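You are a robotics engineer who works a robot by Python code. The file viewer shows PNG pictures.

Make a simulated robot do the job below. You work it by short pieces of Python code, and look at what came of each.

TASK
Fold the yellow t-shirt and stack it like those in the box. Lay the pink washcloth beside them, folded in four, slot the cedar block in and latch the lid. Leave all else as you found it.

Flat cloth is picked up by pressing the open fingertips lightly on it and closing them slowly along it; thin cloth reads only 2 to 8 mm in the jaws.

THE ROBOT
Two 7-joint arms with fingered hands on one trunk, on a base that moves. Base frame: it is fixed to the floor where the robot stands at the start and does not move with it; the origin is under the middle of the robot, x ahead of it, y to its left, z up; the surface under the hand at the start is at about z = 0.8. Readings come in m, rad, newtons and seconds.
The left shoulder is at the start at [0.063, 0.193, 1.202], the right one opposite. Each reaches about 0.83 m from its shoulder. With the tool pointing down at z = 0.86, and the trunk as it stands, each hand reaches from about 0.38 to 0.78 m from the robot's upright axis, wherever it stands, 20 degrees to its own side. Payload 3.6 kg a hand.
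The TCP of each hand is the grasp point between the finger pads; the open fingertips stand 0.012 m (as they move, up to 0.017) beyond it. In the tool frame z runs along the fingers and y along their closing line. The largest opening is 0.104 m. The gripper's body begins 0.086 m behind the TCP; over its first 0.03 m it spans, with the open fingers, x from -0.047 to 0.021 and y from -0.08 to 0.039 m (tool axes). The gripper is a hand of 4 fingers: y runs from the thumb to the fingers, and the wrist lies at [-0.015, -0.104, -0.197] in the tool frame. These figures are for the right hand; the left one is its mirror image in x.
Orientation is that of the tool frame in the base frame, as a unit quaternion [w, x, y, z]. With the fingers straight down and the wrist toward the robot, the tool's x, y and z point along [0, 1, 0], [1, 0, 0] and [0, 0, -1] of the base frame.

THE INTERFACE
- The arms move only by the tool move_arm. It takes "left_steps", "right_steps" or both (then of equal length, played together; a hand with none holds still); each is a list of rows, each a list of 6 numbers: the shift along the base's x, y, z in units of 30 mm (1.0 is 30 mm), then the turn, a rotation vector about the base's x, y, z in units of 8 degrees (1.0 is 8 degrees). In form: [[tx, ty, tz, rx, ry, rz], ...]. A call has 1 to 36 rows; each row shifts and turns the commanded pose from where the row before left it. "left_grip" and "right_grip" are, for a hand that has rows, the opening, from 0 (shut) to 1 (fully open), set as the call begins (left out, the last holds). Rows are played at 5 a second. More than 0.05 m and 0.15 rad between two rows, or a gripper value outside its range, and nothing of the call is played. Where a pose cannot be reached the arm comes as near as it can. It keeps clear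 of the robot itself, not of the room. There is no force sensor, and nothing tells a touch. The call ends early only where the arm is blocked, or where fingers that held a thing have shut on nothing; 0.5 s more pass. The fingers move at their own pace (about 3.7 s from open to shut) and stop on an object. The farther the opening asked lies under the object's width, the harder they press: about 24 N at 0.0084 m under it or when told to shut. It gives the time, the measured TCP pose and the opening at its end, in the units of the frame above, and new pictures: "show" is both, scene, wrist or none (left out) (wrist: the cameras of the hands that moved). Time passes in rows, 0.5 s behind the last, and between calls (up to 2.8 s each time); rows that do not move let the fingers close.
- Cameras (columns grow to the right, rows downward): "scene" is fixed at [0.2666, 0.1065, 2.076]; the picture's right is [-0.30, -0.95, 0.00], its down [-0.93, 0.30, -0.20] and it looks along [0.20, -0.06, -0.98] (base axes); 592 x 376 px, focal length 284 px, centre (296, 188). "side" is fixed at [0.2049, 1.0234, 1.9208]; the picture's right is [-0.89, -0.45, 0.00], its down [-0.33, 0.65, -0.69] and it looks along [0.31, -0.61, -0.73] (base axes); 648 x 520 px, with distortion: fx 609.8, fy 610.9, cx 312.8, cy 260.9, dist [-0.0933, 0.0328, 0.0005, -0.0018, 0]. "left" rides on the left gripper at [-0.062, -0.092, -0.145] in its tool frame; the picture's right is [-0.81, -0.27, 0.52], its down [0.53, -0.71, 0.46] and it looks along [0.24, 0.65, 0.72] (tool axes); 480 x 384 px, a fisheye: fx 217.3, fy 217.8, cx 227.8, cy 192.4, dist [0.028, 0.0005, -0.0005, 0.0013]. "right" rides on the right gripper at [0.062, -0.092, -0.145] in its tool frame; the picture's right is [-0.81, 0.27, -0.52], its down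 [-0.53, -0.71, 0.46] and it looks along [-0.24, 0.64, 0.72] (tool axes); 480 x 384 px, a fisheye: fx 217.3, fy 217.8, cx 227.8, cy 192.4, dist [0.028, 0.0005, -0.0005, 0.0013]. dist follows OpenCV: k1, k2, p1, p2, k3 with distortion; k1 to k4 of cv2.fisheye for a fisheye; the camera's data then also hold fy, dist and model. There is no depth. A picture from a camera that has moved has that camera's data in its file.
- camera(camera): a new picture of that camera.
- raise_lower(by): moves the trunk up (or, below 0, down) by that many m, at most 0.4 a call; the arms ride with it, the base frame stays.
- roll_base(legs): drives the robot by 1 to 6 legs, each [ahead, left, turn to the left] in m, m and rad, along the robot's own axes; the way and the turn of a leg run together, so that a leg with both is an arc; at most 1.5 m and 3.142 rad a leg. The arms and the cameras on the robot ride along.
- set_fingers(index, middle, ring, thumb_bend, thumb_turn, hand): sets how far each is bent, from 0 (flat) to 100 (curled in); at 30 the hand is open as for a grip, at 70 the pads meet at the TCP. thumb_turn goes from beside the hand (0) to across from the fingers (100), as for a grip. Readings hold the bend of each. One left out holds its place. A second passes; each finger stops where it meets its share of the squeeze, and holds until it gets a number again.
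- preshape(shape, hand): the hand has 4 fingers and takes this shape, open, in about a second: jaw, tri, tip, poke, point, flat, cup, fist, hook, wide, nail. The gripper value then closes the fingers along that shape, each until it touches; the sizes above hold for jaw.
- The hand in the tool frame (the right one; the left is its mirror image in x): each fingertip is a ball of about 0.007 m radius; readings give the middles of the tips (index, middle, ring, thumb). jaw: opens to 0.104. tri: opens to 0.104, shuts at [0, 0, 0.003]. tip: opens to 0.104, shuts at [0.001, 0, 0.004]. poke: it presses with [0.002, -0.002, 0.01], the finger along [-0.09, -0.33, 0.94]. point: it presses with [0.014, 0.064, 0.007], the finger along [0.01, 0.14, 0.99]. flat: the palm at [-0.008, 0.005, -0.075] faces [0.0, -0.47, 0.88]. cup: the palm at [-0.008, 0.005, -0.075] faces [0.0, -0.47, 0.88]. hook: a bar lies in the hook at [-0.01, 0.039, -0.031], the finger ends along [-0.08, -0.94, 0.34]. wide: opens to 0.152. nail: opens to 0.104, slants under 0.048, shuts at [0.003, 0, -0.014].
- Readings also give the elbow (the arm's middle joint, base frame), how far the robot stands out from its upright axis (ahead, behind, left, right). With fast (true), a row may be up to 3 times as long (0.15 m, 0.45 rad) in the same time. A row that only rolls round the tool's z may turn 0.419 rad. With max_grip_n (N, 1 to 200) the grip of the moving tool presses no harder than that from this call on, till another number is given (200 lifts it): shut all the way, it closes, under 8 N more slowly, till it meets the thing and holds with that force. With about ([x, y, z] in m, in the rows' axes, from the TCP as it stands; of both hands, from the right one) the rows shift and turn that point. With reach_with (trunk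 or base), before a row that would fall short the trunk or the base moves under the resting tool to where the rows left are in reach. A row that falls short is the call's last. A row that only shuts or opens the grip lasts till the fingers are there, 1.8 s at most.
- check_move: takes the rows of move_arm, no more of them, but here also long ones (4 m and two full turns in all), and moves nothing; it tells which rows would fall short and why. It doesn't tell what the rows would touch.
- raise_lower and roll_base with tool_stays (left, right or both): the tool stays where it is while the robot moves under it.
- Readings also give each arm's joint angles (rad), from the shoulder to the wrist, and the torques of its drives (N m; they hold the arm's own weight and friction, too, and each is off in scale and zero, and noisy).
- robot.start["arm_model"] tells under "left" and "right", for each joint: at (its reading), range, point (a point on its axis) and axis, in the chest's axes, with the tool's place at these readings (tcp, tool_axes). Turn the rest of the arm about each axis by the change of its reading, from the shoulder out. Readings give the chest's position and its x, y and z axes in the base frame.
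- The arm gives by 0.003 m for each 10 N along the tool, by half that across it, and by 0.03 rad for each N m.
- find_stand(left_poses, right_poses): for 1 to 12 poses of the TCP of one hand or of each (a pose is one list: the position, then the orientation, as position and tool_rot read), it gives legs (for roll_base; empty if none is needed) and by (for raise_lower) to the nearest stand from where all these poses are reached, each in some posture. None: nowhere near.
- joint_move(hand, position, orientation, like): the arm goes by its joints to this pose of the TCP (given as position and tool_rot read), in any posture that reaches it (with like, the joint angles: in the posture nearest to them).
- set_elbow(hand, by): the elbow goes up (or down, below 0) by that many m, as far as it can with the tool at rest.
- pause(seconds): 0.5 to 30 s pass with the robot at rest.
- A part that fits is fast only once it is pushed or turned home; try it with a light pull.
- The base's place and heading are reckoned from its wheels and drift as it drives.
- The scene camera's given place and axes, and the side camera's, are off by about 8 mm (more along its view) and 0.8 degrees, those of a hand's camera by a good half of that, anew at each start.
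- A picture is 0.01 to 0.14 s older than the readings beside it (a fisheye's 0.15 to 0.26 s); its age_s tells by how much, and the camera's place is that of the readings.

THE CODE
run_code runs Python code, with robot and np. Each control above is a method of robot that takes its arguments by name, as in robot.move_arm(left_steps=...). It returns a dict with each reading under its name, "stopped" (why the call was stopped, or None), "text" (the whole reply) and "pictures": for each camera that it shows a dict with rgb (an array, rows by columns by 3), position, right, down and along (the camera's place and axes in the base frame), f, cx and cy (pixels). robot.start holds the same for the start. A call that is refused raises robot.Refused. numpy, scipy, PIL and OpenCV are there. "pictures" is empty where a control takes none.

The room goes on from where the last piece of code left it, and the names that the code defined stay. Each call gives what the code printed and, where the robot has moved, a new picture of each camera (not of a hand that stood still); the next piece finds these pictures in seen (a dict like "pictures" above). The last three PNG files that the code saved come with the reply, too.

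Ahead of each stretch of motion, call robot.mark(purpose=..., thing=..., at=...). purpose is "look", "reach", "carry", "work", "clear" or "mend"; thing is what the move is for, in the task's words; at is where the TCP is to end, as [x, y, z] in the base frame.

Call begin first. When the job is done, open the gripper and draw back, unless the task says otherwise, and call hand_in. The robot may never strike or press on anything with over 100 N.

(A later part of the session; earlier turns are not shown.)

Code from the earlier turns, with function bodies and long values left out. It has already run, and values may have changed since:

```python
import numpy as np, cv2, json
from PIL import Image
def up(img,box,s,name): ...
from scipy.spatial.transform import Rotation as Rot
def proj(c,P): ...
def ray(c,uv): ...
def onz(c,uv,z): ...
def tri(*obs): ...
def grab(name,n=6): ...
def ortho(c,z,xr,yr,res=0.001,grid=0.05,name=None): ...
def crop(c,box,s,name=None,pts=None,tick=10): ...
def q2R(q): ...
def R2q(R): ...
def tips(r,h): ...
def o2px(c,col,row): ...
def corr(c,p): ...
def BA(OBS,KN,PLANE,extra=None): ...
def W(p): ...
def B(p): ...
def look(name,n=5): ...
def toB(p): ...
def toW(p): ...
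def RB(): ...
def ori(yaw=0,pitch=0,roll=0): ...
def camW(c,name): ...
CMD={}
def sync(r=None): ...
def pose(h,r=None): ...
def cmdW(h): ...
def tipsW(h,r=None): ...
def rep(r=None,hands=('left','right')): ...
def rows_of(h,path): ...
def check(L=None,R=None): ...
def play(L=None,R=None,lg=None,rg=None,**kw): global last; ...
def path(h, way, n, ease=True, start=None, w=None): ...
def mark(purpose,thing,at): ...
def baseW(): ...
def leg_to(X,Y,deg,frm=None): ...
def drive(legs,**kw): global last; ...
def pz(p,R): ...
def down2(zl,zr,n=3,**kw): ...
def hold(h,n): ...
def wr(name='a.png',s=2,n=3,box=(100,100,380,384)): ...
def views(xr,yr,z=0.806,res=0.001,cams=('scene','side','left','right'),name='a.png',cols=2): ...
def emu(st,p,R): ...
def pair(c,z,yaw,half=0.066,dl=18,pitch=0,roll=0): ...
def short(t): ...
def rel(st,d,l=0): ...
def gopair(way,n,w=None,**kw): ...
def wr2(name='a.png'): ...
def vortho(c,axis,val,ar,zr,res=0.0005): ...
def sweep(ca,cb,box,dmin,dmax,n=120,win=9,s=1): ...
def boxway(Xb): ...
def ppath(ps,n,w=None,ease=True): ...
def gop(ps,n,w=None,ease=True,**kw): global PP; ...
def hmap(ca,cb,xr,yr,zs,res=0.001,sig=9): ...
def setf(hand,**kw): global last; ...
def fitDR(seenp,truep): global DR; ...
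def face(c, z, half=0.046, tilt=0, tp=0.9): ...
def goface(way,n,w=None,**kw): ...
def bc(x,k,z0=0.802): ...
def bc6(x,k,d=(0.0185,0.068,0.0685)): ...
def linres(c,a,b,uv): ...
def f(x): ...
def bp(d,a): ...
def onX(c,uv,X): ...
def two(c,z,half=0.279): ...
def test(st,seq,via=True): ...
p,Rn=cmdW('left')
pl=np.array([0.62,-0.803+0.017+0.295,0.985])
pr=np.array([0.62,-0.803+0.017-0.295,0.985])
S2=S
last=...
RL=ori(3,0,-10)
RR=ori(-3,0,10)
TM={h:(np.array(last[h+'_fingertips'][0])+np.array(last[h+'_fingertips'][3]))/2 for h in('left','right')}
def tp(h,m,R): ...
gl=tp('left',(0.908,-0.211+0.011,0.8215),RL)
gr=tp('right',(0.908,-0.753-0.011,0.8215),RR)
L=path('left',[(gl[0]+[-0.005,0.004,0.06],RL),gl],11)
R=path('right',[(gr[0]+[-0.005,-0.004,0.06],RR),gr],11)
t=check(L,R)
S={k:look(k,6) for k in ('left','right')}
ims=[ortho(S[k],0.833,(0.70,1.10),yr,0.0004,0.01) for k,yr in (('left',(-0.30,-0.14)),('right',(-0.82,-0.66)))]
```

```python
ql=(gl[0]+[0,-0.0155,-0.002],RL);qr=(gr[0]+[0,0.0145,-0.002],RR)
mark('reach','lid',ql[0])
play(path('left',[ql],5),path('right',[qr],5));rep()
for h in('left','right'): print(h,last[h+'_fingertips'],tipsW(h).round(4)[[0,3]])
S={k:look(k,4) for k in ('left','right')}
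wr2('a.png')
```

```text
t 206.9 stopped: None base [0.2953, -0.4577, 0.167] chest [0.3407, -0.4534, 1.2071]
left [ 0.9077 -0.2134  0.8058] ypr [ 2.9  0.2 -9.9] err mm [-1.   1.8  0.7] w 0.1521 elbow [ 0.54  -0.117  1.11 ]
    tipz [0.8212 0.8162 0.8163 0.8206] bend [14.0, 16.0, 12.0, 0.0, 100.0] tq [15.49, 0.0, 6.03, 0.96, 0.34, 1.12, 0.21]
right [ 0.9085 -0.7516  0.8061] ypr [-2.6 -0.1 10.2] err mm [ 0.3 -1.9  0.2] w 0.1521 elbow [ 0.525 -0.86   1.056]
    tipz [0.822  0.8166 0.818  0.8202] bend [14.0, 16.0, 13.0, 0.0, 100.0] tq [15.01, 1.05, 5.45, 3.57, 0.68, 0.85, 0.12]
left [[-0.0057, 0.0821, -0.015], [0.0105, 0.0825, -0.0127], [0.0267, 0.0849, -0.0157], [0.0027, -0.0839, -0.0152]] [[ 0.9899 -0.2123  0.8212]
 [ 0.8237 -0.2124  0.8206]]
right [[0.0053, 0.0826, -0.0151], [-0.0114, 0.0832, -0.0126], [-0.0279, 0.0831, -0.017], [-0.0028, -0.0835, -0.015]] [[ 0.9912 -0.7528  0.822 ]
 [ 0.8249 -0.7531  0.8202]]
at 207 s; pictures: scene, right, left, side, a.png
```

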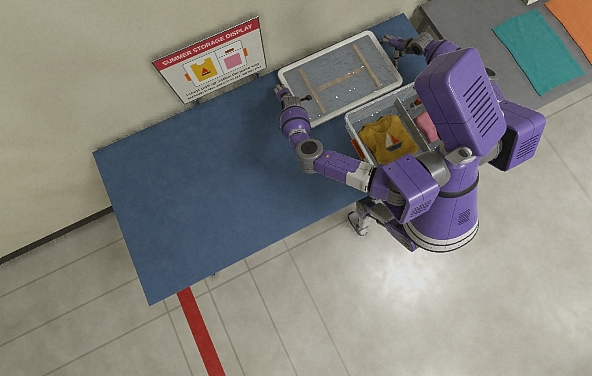

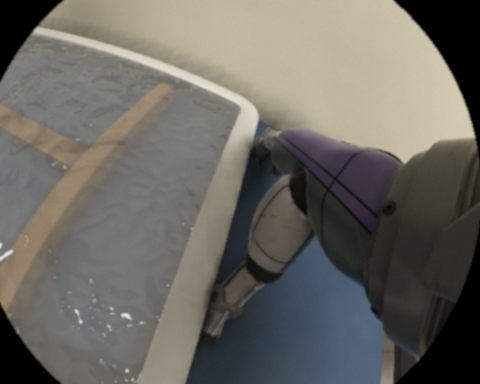

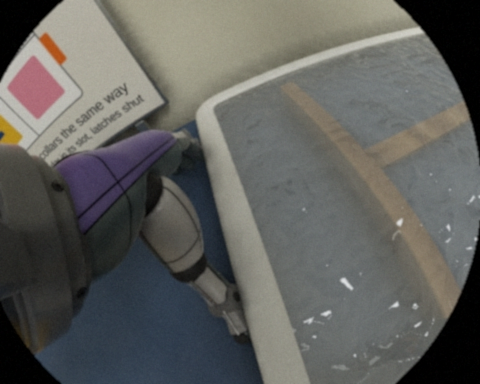

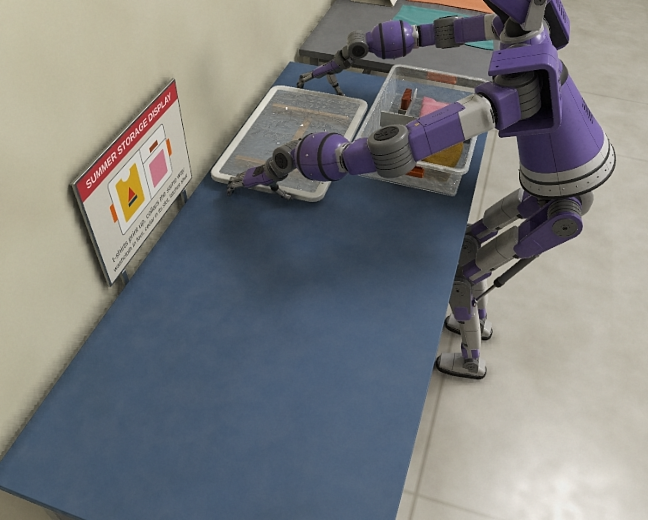

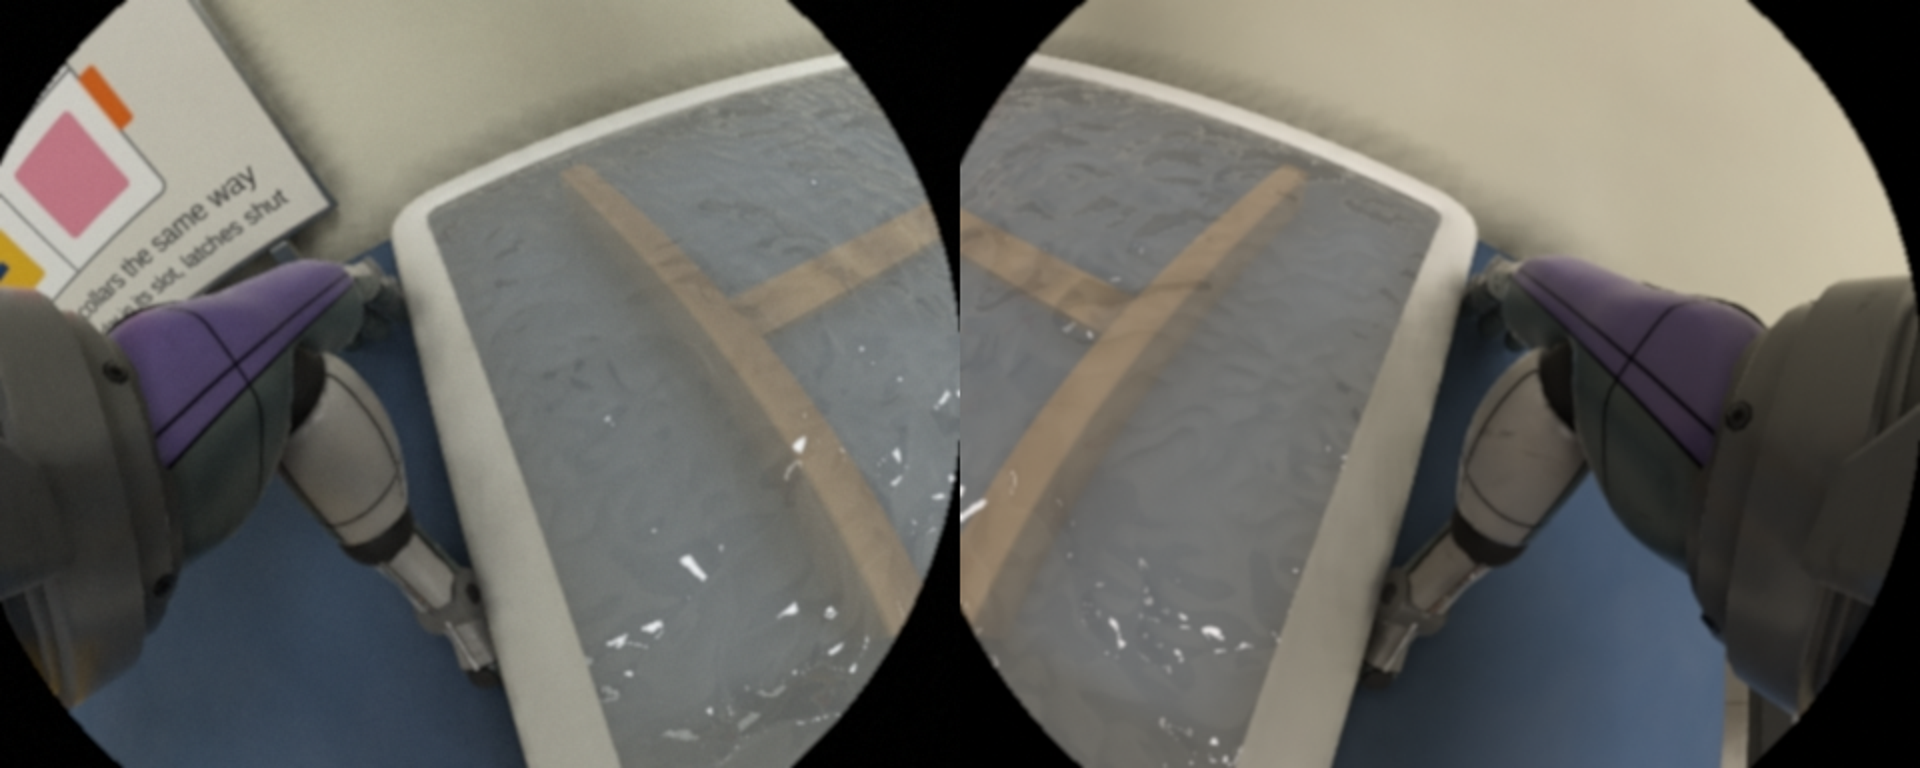

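```python
ql2=ql[0]+[0,-0.003,0];qr2=qr[0]+[0,0.003,0]
up=[0,0.002,0.007,0.015,0.025,0.033]
L=[(ql[0]+[0,-0.002,0],RL)]+[(ql2+[0,0,u],RL) for u in up];R=[(qr[0]+[0,0.002,0],RR)]+[(qr2+[0,0,u],RR) for u in up]
S4=S
mark('carry','lid',L[-1][0])
play(L,R);rep()
for h in('left','right'): print(h,last[h+'_fingertips'],tipsW(h).round(4)[[0,3]])
S={k:look(k,4) for k in ('left','right')}
wr2('a.png')
```

```text
t 208.8 stopped: None base [0.2953, -0.4577, 0.167] chest [0.3412, -0.4533, 1.2062]
left [ 0.9067 -0.2134  0.8364] ypr [ 2.5  0.2 -9.7] err mm [-1.9  4.9 -1.7] w 0.1521 elbow [ 0.537 -0.105  1.129]
    tipz [0.852  0.8468 0.847  0.8521] bend [14.0, 16.0, 12.0, 0.0, 100.0] tq [16.71, -4.69, 7.99, 3.47, 1.32, 1.84, 0.71]
right [ 0.9081 -0.7521  0.838 ] ypr [-2.5  0.  10. ] err mm [-0.2 -5.4 -0.9] w 0.1521 elbow [ 0.524 -0.87   1.066]
    tipz [0.8539 0.8484 0.8499 0.8524] bend [14.0, 16.0, 13.0, 0.0, 100.0] tq [15.93, -2.59, 6.39, 6.87, 1.7, 1.64, 0.69]
left [[-0.0059, 0.0834, -0.0152], [0.0105, 0.0825, -0.0127], [0.0267, 0.0849, -0.0157], [0.0005, -0.0833, -0.0157]] [[ 0.9903 -0.213   0.852 ]
 [ 0.8235 -0.2138  0.8521]]
right [[0.0057, 0.0813, -0.0151], [-0.0114, 0.0832, -0.0126], [-0.0279, 0.0831, -0.017], [-0.0011, -0.0841, -0.0148]] [[ 0.9894 -0.7527  0.8539]
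 [ 0.8239 -0.752   0.8524]]
at 209 s; pictures: scene, right, left, side, a.png
```

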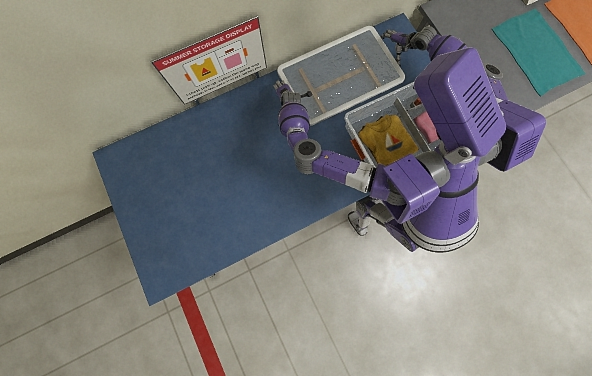

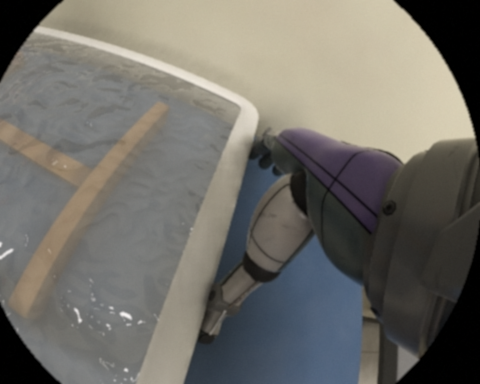

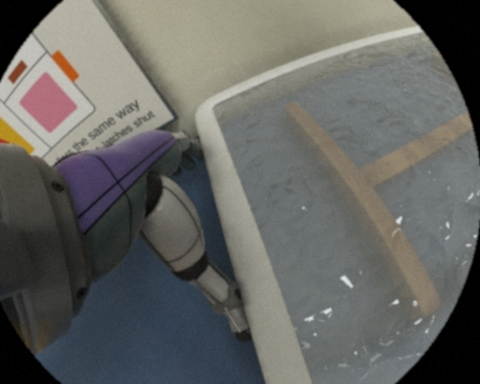

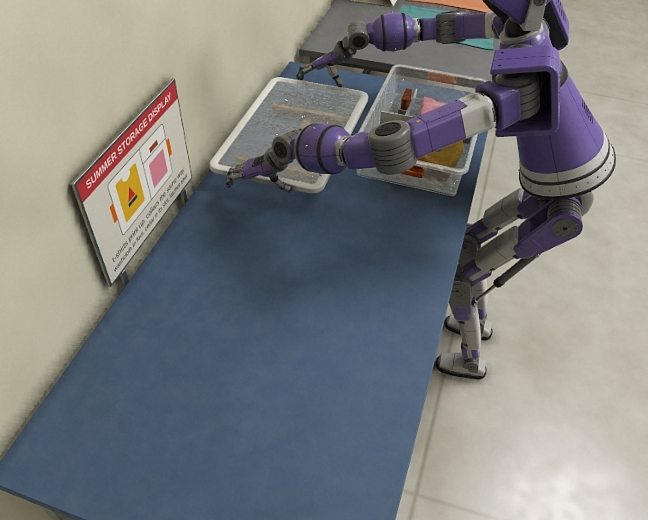

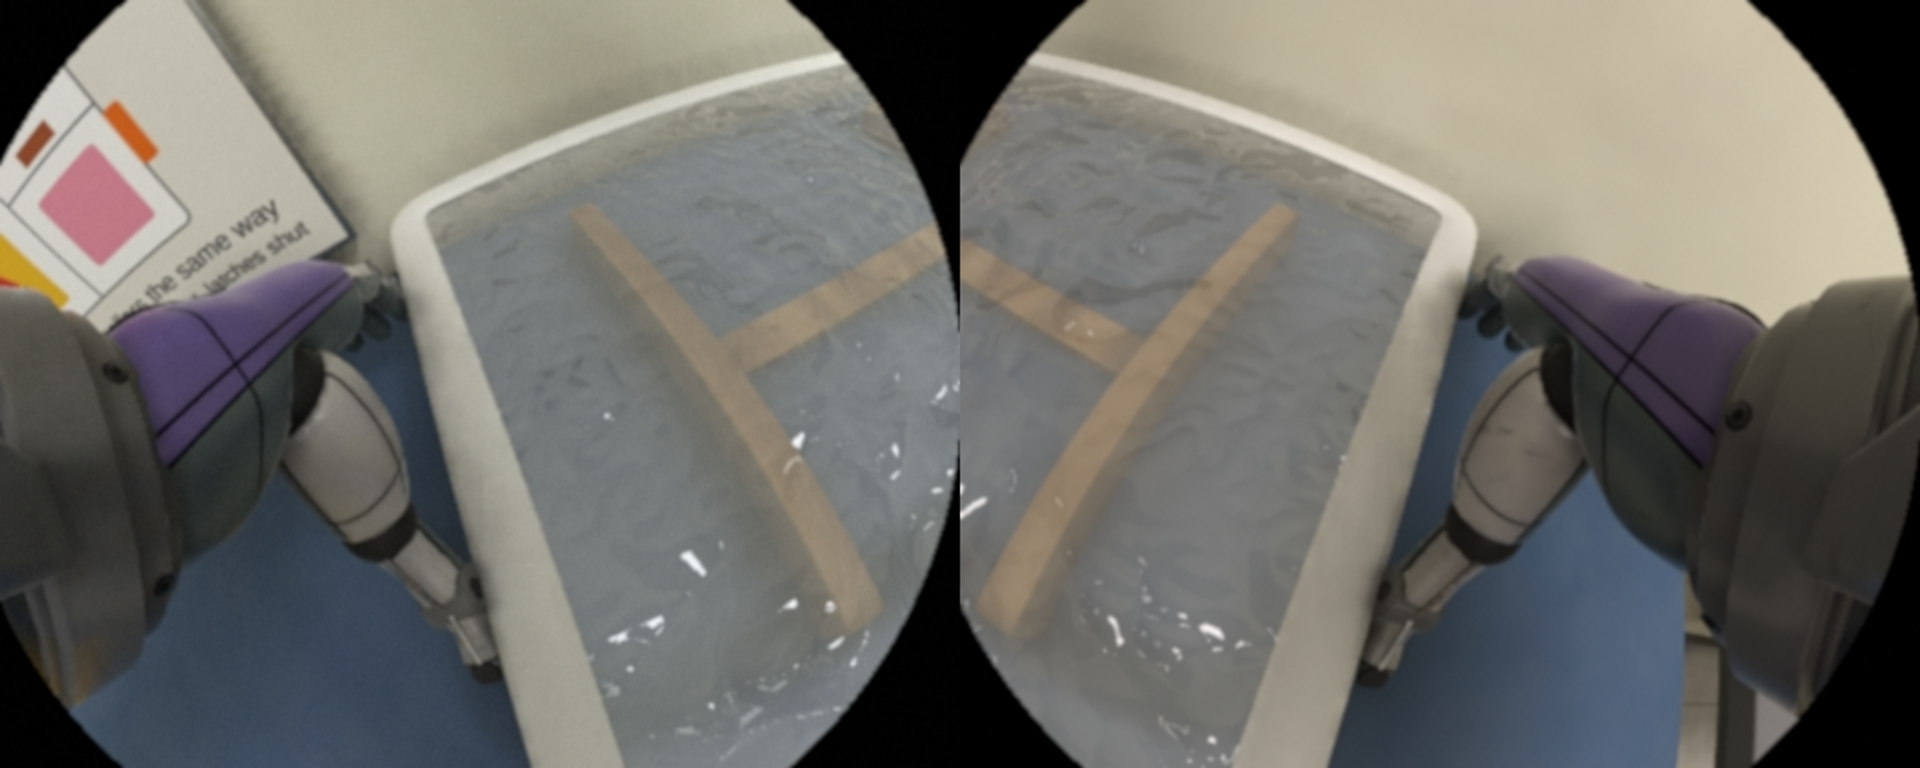

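```python
def both(dl,n,w=None,ease=True):
    out=[]
    for h in('left','right'):
        p,R=cmdW(h);out.append(path(h,[(p+np.array(d),R) for d in dl],n,w=w,ease=ease))
    return out
L,R=both([(-0.006,0,0.05),(-0.035,-0.001,0.085),(-0.12,-0.004,0.09),(-0.223,-0.008,0.09)],20)
t=check(L,R);print(short(t));assert 'every row' in t
print(np.array([p for p,_ in L]).round(3)[::2])
mark('carry','lid',L[-1][0])
play(L,R);rep()
S={k:look(k,4) for k in ('left','right')}
wr2('a.png')
```

```text
every row is in reach
[[ 0.909 -0.218  0.845]
 [ 0.907 -0.218  0.866]
 [ 0.902 -0.218  0.891]
 [ 0.881 -0.219  0.92 ]
 [ 0.849 -0.22   0.926]
 [ 0.81  -0.221  0.928]
 [ 0.772 -0.223  0.928]
 [ 0.739 -0.224  0.928]
 [ 0.712 -0.225  0.928]
 [ 0.692 -0.226  0.928]]
t 213.3 stopped: None base [0.2953, -0.4577, 0.167] chest [0.3408, -0.4534, 1.2067]
left [ 0.6856 -0.2216  0.9274] ypr [ 2.7  0.1 -9.9] err mm [-0.   4.6 -0.7] w 0.1521 elbow [0.364 0.005 1.182]
    tipz [0.9424 0.9379 0.9381 0.9428] bend [14.0, 16.0, 12.0, 0.0, 100.0] tq [7.93, -2.36, 7.19, 4.47, 0.6, 2.52, 0.56]
right [ 0.6855 -0.7593  0.928 ] ypr [-2.8 -0.1 10. ] err mm [ 0.3 -4.7 -0.9] w 0.1517 elbow [ 0.363 -0.992  1.161]
    tipz [0.9438 0.9386 0.9401 0.9434] bend [14.0, 16.0, 13.0, 0.0, 100.0] tq [8.04, 2.56, 7.12, 5.12, 0.97, 2.46, 0.56]
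at 213 s; pictures: scene, right, left, side, a.png
```

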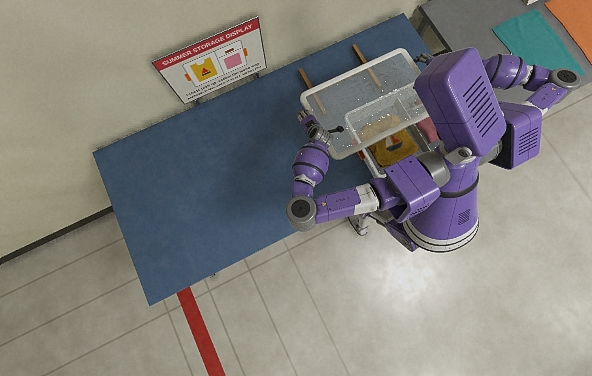

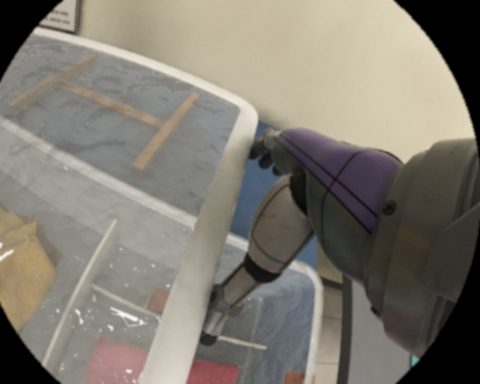

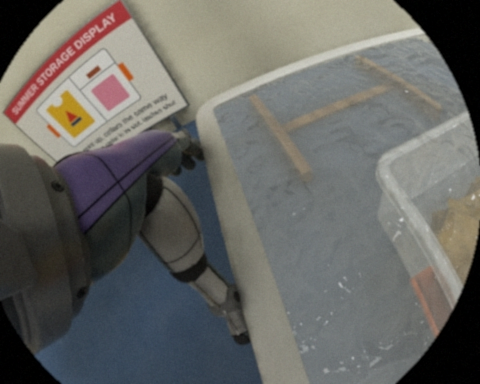

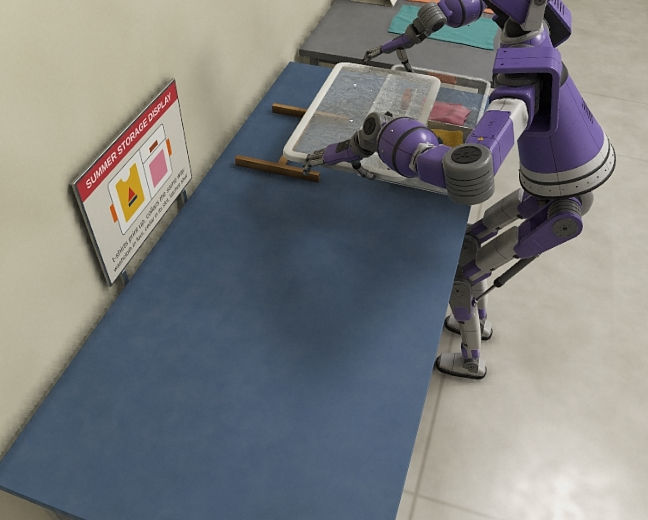

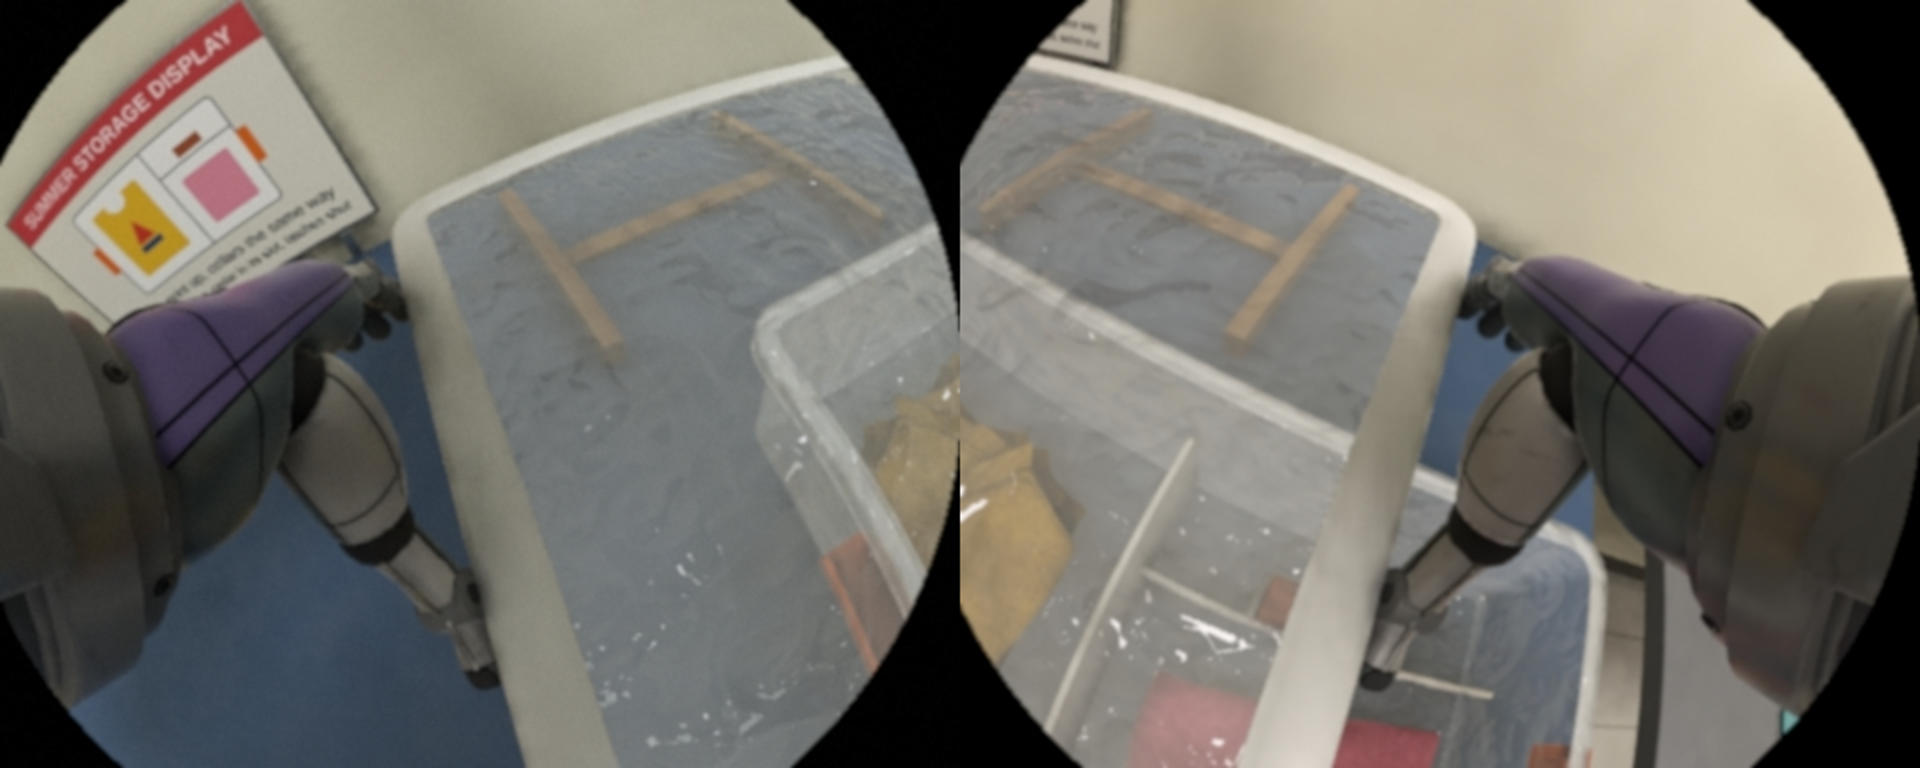

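```python
S5={k:look(k,8) for k in ('left','right')}
def basepose():
    x,y,t=last['robot x, y, heading'];return np.array([x,y,0.]),Rot.from_rotvec([0,0,t])
def drive_keep(legs):
    global last
    b0,Rb0=basepose();rel={h:(Rb0.inv().apply(CMD[h][0]-b0),Rb0.inv()*CMD[h][1]) for h in CMD}
    last=robot.roll_base(legs=legs);b1,Rb1=basepose()
    for h in rel: CMD[h]=(b1+Rb1.apply(rel[h][0]),Rb1*rel[h][1])
    print('stopped',last['stopped'],'baseW',np.array(baseW()))
x,y,t=baseW()
mark('carry','lid',(0.533,-0.36,0.928))
drive_keep([leg_to(x-0.152,y-0.138,np.degrees(t)-0.5)]);rep()
S={k:look(k,8) for k in ('scene','side','left','right')}
wr2('a.png')
```

```text
stopped None baseW [ 0.0936 -0.6259 -0.0011]
t 220.9 stopped: None base [0.1711, -0.614, 0.157] chest [0.2161, -0.6093, 1.2067]
left [ 0.541  -0.3608  0.9271] ypr [ 2.2  0.3 -9.9] err mm [-0.   4.7 -1. ] w 0.1513 elbow [ 0.222 -0.13   1.182]
    tipz [0.9418 0.9373 0.9375 0.9428] bend [14.0, 16.0, 12.0, 0.0, 100.0] tq [7.91, -2.22, 7.04, 4.51, 0.47, 2.61, 0.56]
right [ 0.5344 -0.8985  0.9277] ypr [-3.6  0.   9.9] err mm [-0.9 -4.6 -1.2] w 0.1513 elbow [ 0.209 -1.127  1.161]
    tipz [0.9429 0.9381 0.9396 0.9433] bend [14.0, 16.0, 13.0, 0.0, 100.0] tq [8.39, 2.71, 7.08, 4.97, 1.01, 2.44, 0.48]
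at 221 s; pictures: scene, right, left, side, a.png
```

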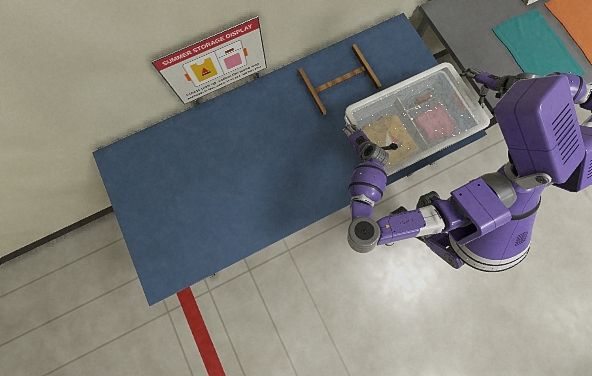

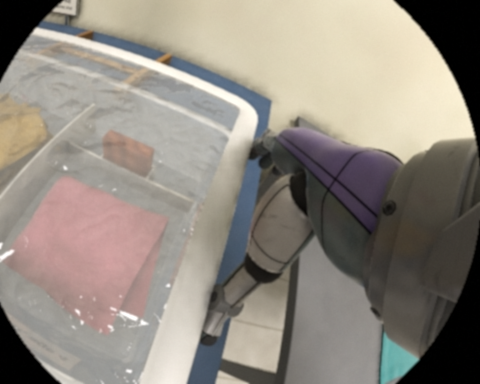

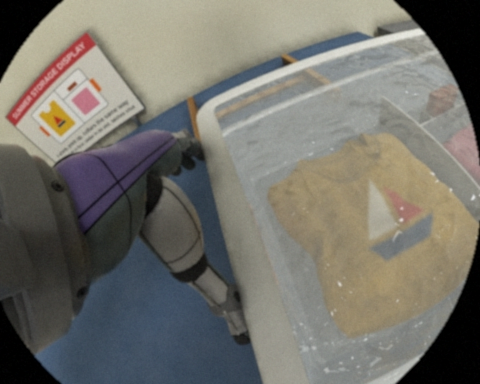

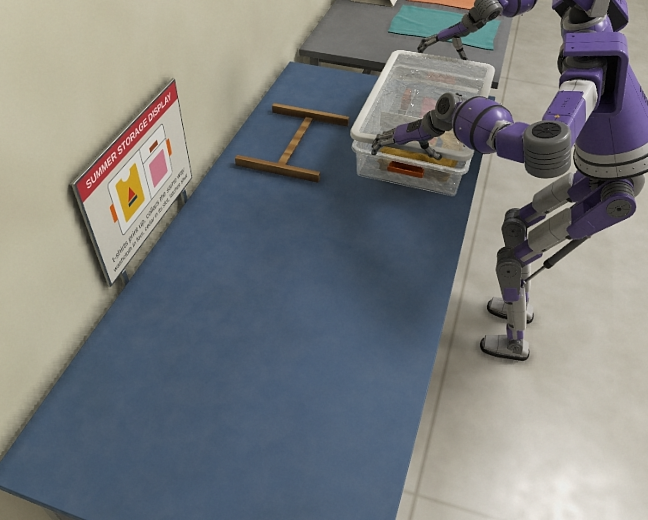

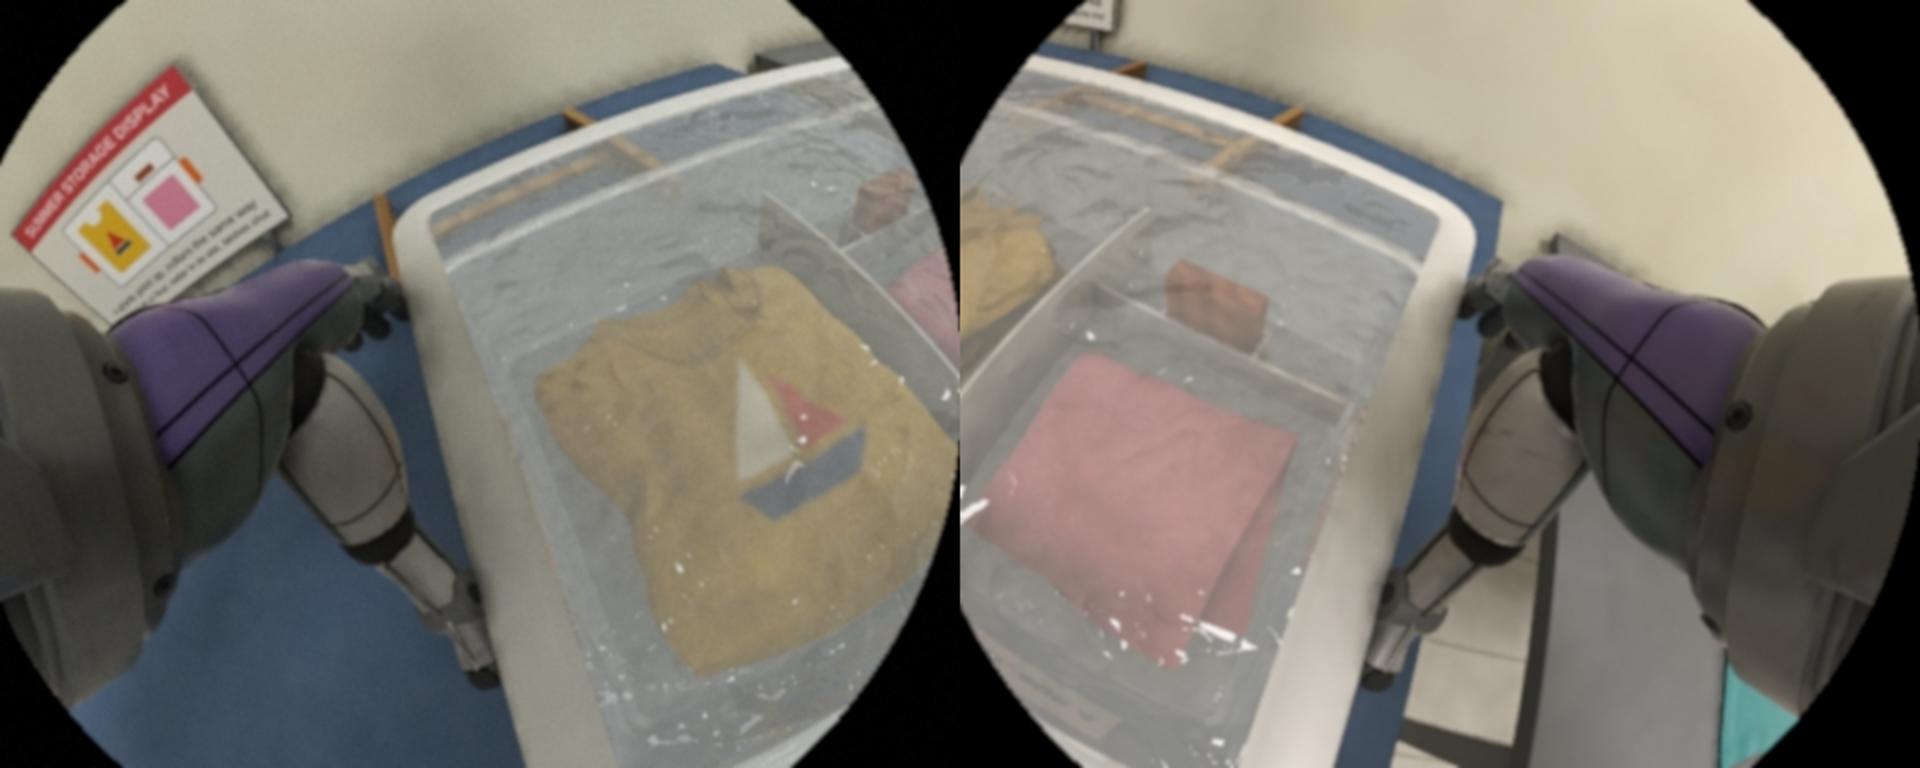

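```python
S6=S
def pairo(SS,z,xr,yr,res,grid=0.01):
    return np.vstack([ortho(SS[k],z,xr,yr,res,grid) for k in('left','right')])
zt=pose('left')[0][2]+0.026
ims=[pairo(S,0.905,(0.66,0.72),(-0.92,-0.34),0.0004,0.02),pairo(S,zt,(0.66,0.72),(-0.92,-0.34),0.0004,0.02),pairo(S5,0.905,(0.66,0.72),(-0.92,-0.34),0.0004,0.02)]
Image.fromarray(np.vstack(ims)).save('a.png')
def enh(im): 
    g=im.astype(float);lo,hi=np.percentile(g[g.sum(-1)>60],[3,99]);return np.clip((g-lo)/(hi-lo)*255,0,255).astype(np.uint8)
ims=[enh(ortho(S[k],z,(0.36,0.72),yr,0.0004,0.02)) for z in (0.905,zt) for k,yr in (('left',(-0.46,-0.32)),('right',(-0.94,-0.80)))]
Image.fromarray(np.hstack(ims)).save('b.png')
ims=[ortho(SS['scene'],z,(0.32,0.76),(-0.94,-0.32),0.0008,0.02) for SS,z in ((S,zt),(S2,0.905))]
Image.fromarray(np.hstack(ims)).save('c.png')
print(zt,S['left']['position'],S['right']['position'])
```

```text
0.9531000000000001 [ 0.448  -0.4015  1.0799] [ 0.4428 -0.8593  1.0784]
at 221 s; pictures: a.png, b.png, c.png
```

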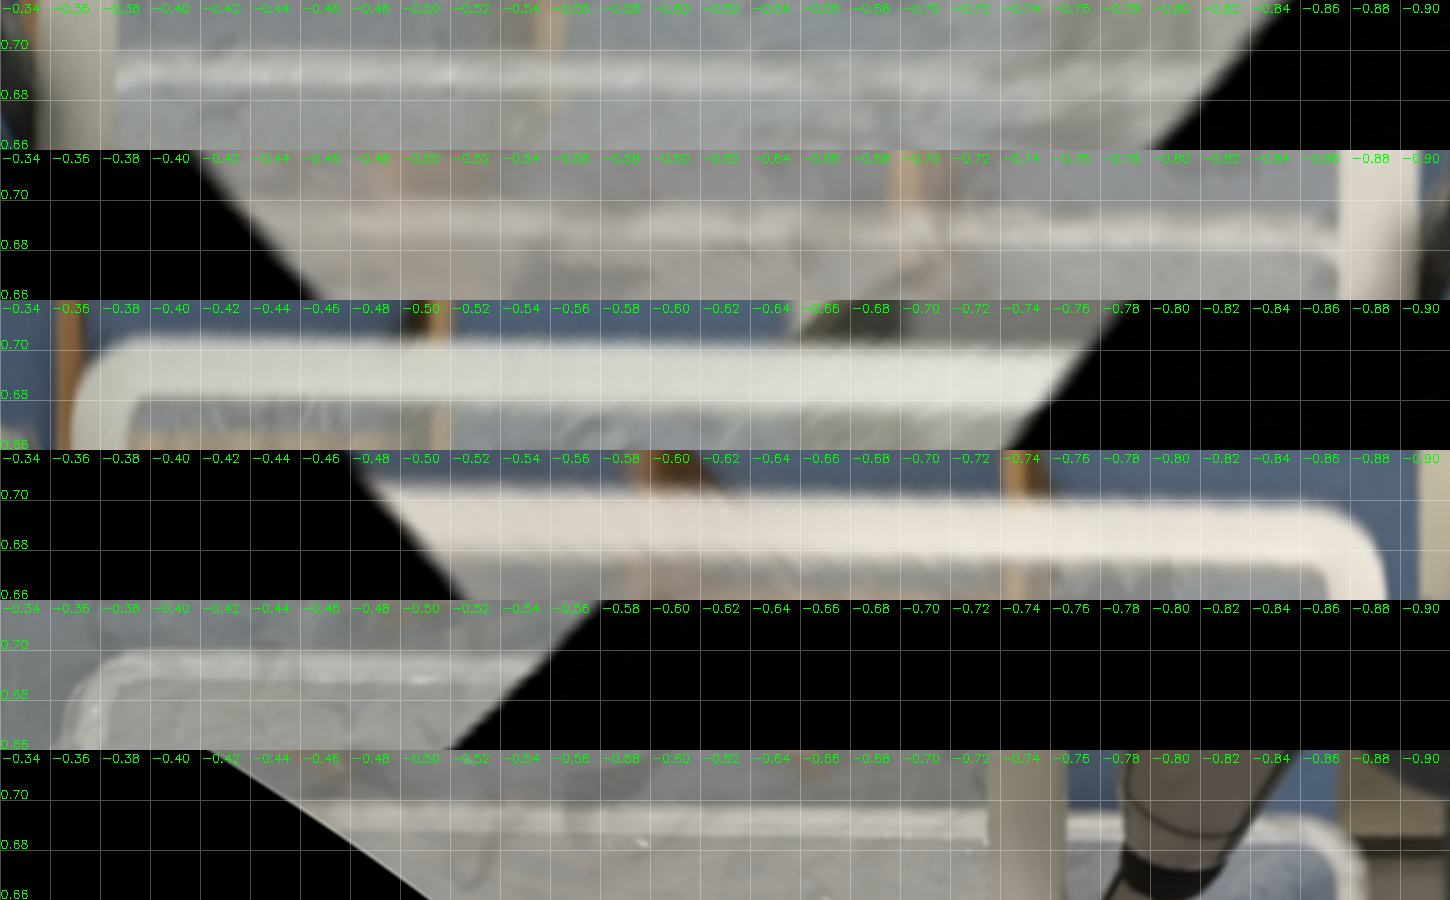

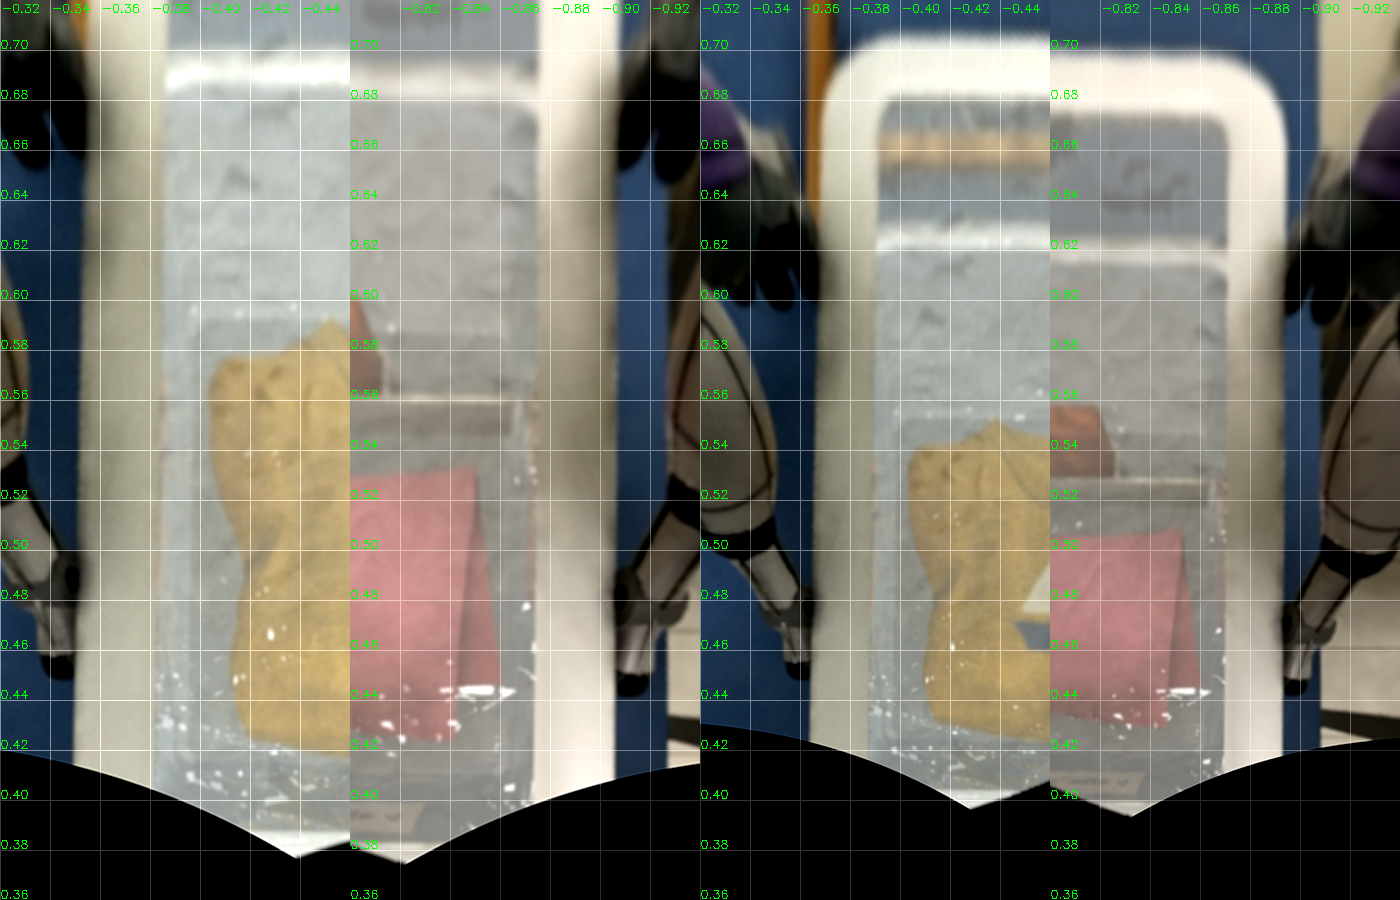

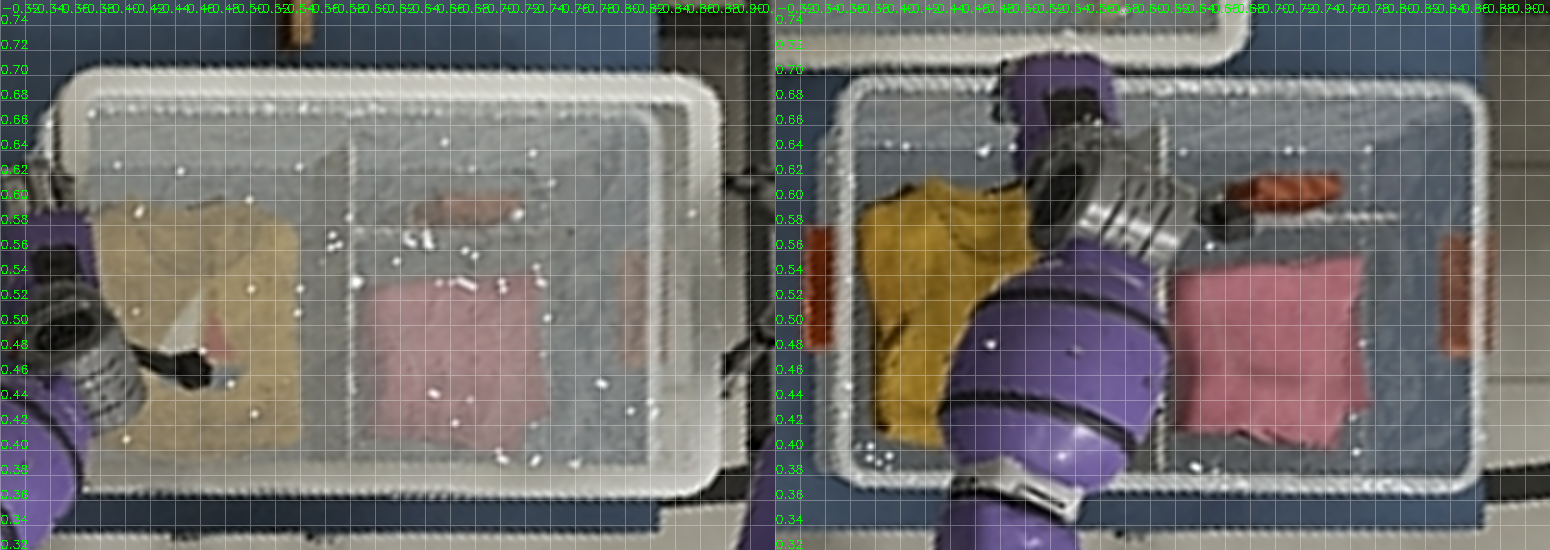

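```python
ims=[enh(ortho(c,0.862,(0.50,0.70),(-0.70,-0.61),0.0003,0.01)) for c in (S5['right'],S6['right'],S6['left'],S2['left'],S2['scene'])]
Image.fromarray(np.hstack(ims)).save('a.png')
ims=[enh(ortho(c,0.905,(0.55,0.72),yr,0.0002,0.01)) for c,yr in ((S5['left'],(-0.42,-0.35)),(S6['left'],(-0.42,-0.35)),(S5['right'],(-0.91,-0.84)),(S6['right'],(-0.91,-0.84)))]
Image.fromarray(np.hstack(ims)).save('b.png')
```

```text
at 221 s; pictures: a.png, b.png
```

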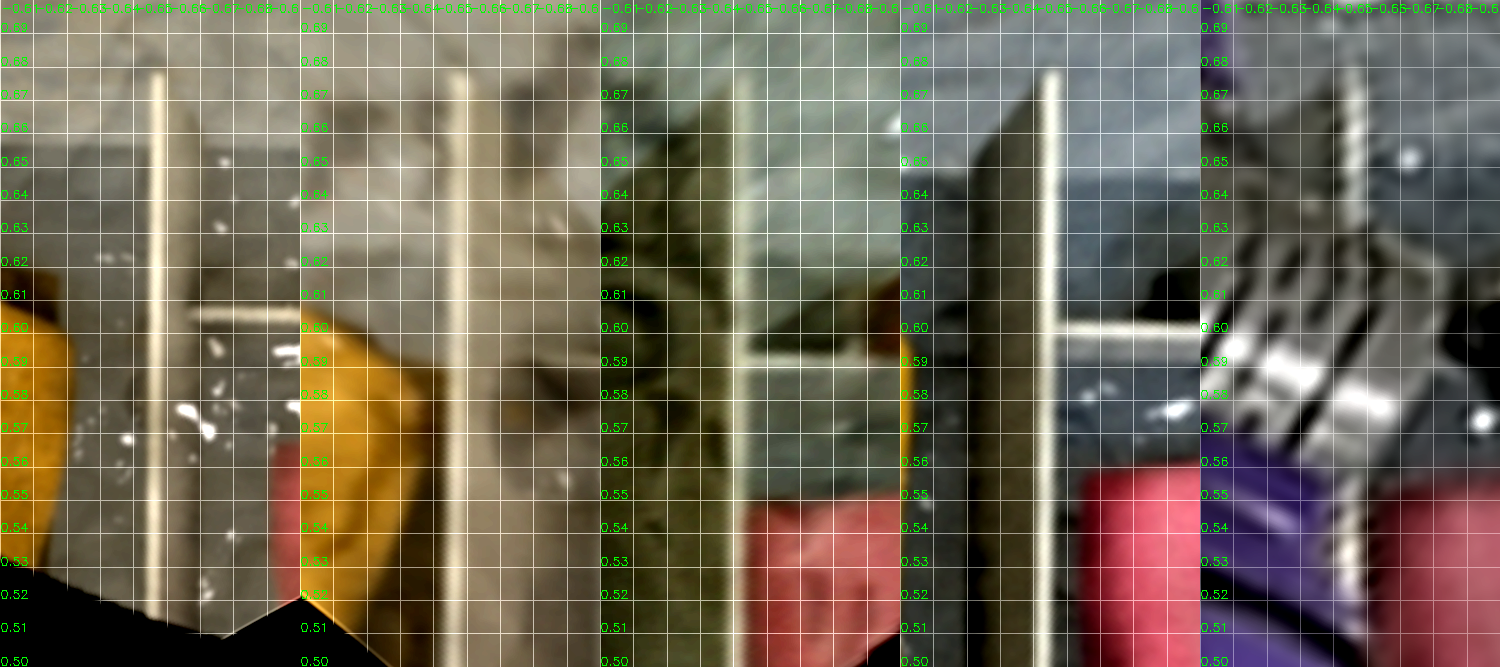

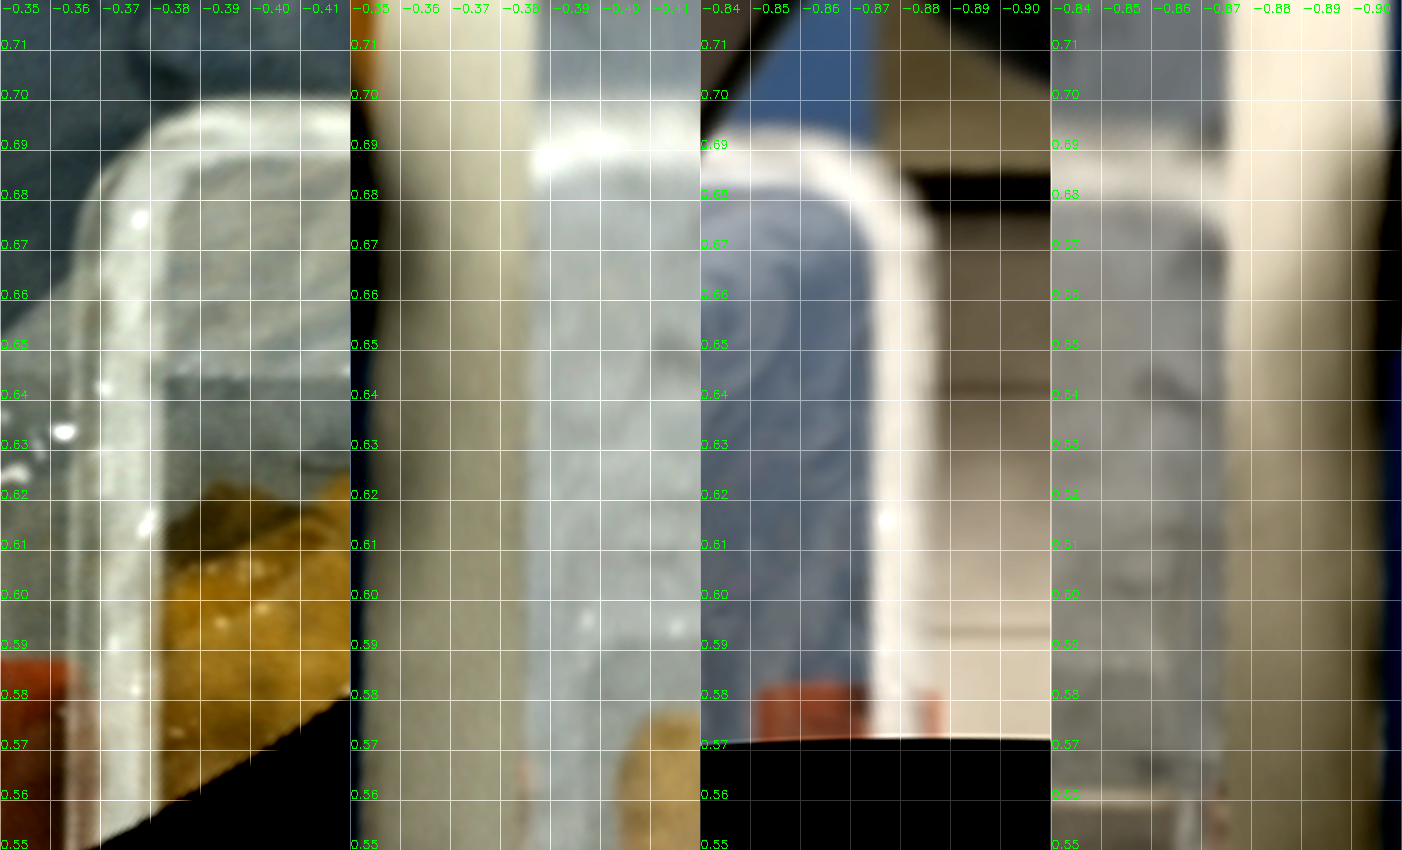

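```python
L,R=both([(-0.0023,0.0012,-0.022),(-0.0023,0.0012,-0.041)],9,w=[1,1.2])
t=check(L,R);print(short(t));assert 'every row' in t
mark('carry','lid',L[-1][0]-[0,0,0.006])
play(L,R);rep()
S={k:look(k,6) for k in ('scene','side','left','right')}
wr2('a.png')
crop(S['side'],(340,45,505,205),7,'b.png')
```

```text
every row is in reach
t 223.2 stopped: None base [0.1711, -0.6141, 0.157] chest [0.2155, -0.6097, 1.2067]
left [ 0.5381 -0.3596  0.8862] ypr [ 2.2  0.2 -9.8] err mm [-0.6  4.7 -0.9] w 0.1517 elbow [ 0.229 -0.132  1.172]
    tipz [0.901  0.8966 0.8968 0.9015] bend [14.0, 16.0, 12.0, 0.0, 100.0] tq [7.84, -2.67, 6.77, 5.59, 0.43, 2.68, 0.65]
right [ 0.5323 -0.8972  0.8873] ypr [-3.5 -0.2  9.9] err mm [-0.7 -4.6 -0.6] w 0.1521 elbow [ 0.212 -1.125  1.145]
    tipz [0.9019 0.898  0.8995 0.9027] bend [14.0, 16.0, 13.0, 0.0, 100.0] tq [7.82, 3.14, 6.84, 6.1, 0.98, 2.78, 0.53]
at 223 s; pictures: scene, right, left, side, a.png, b.png
```

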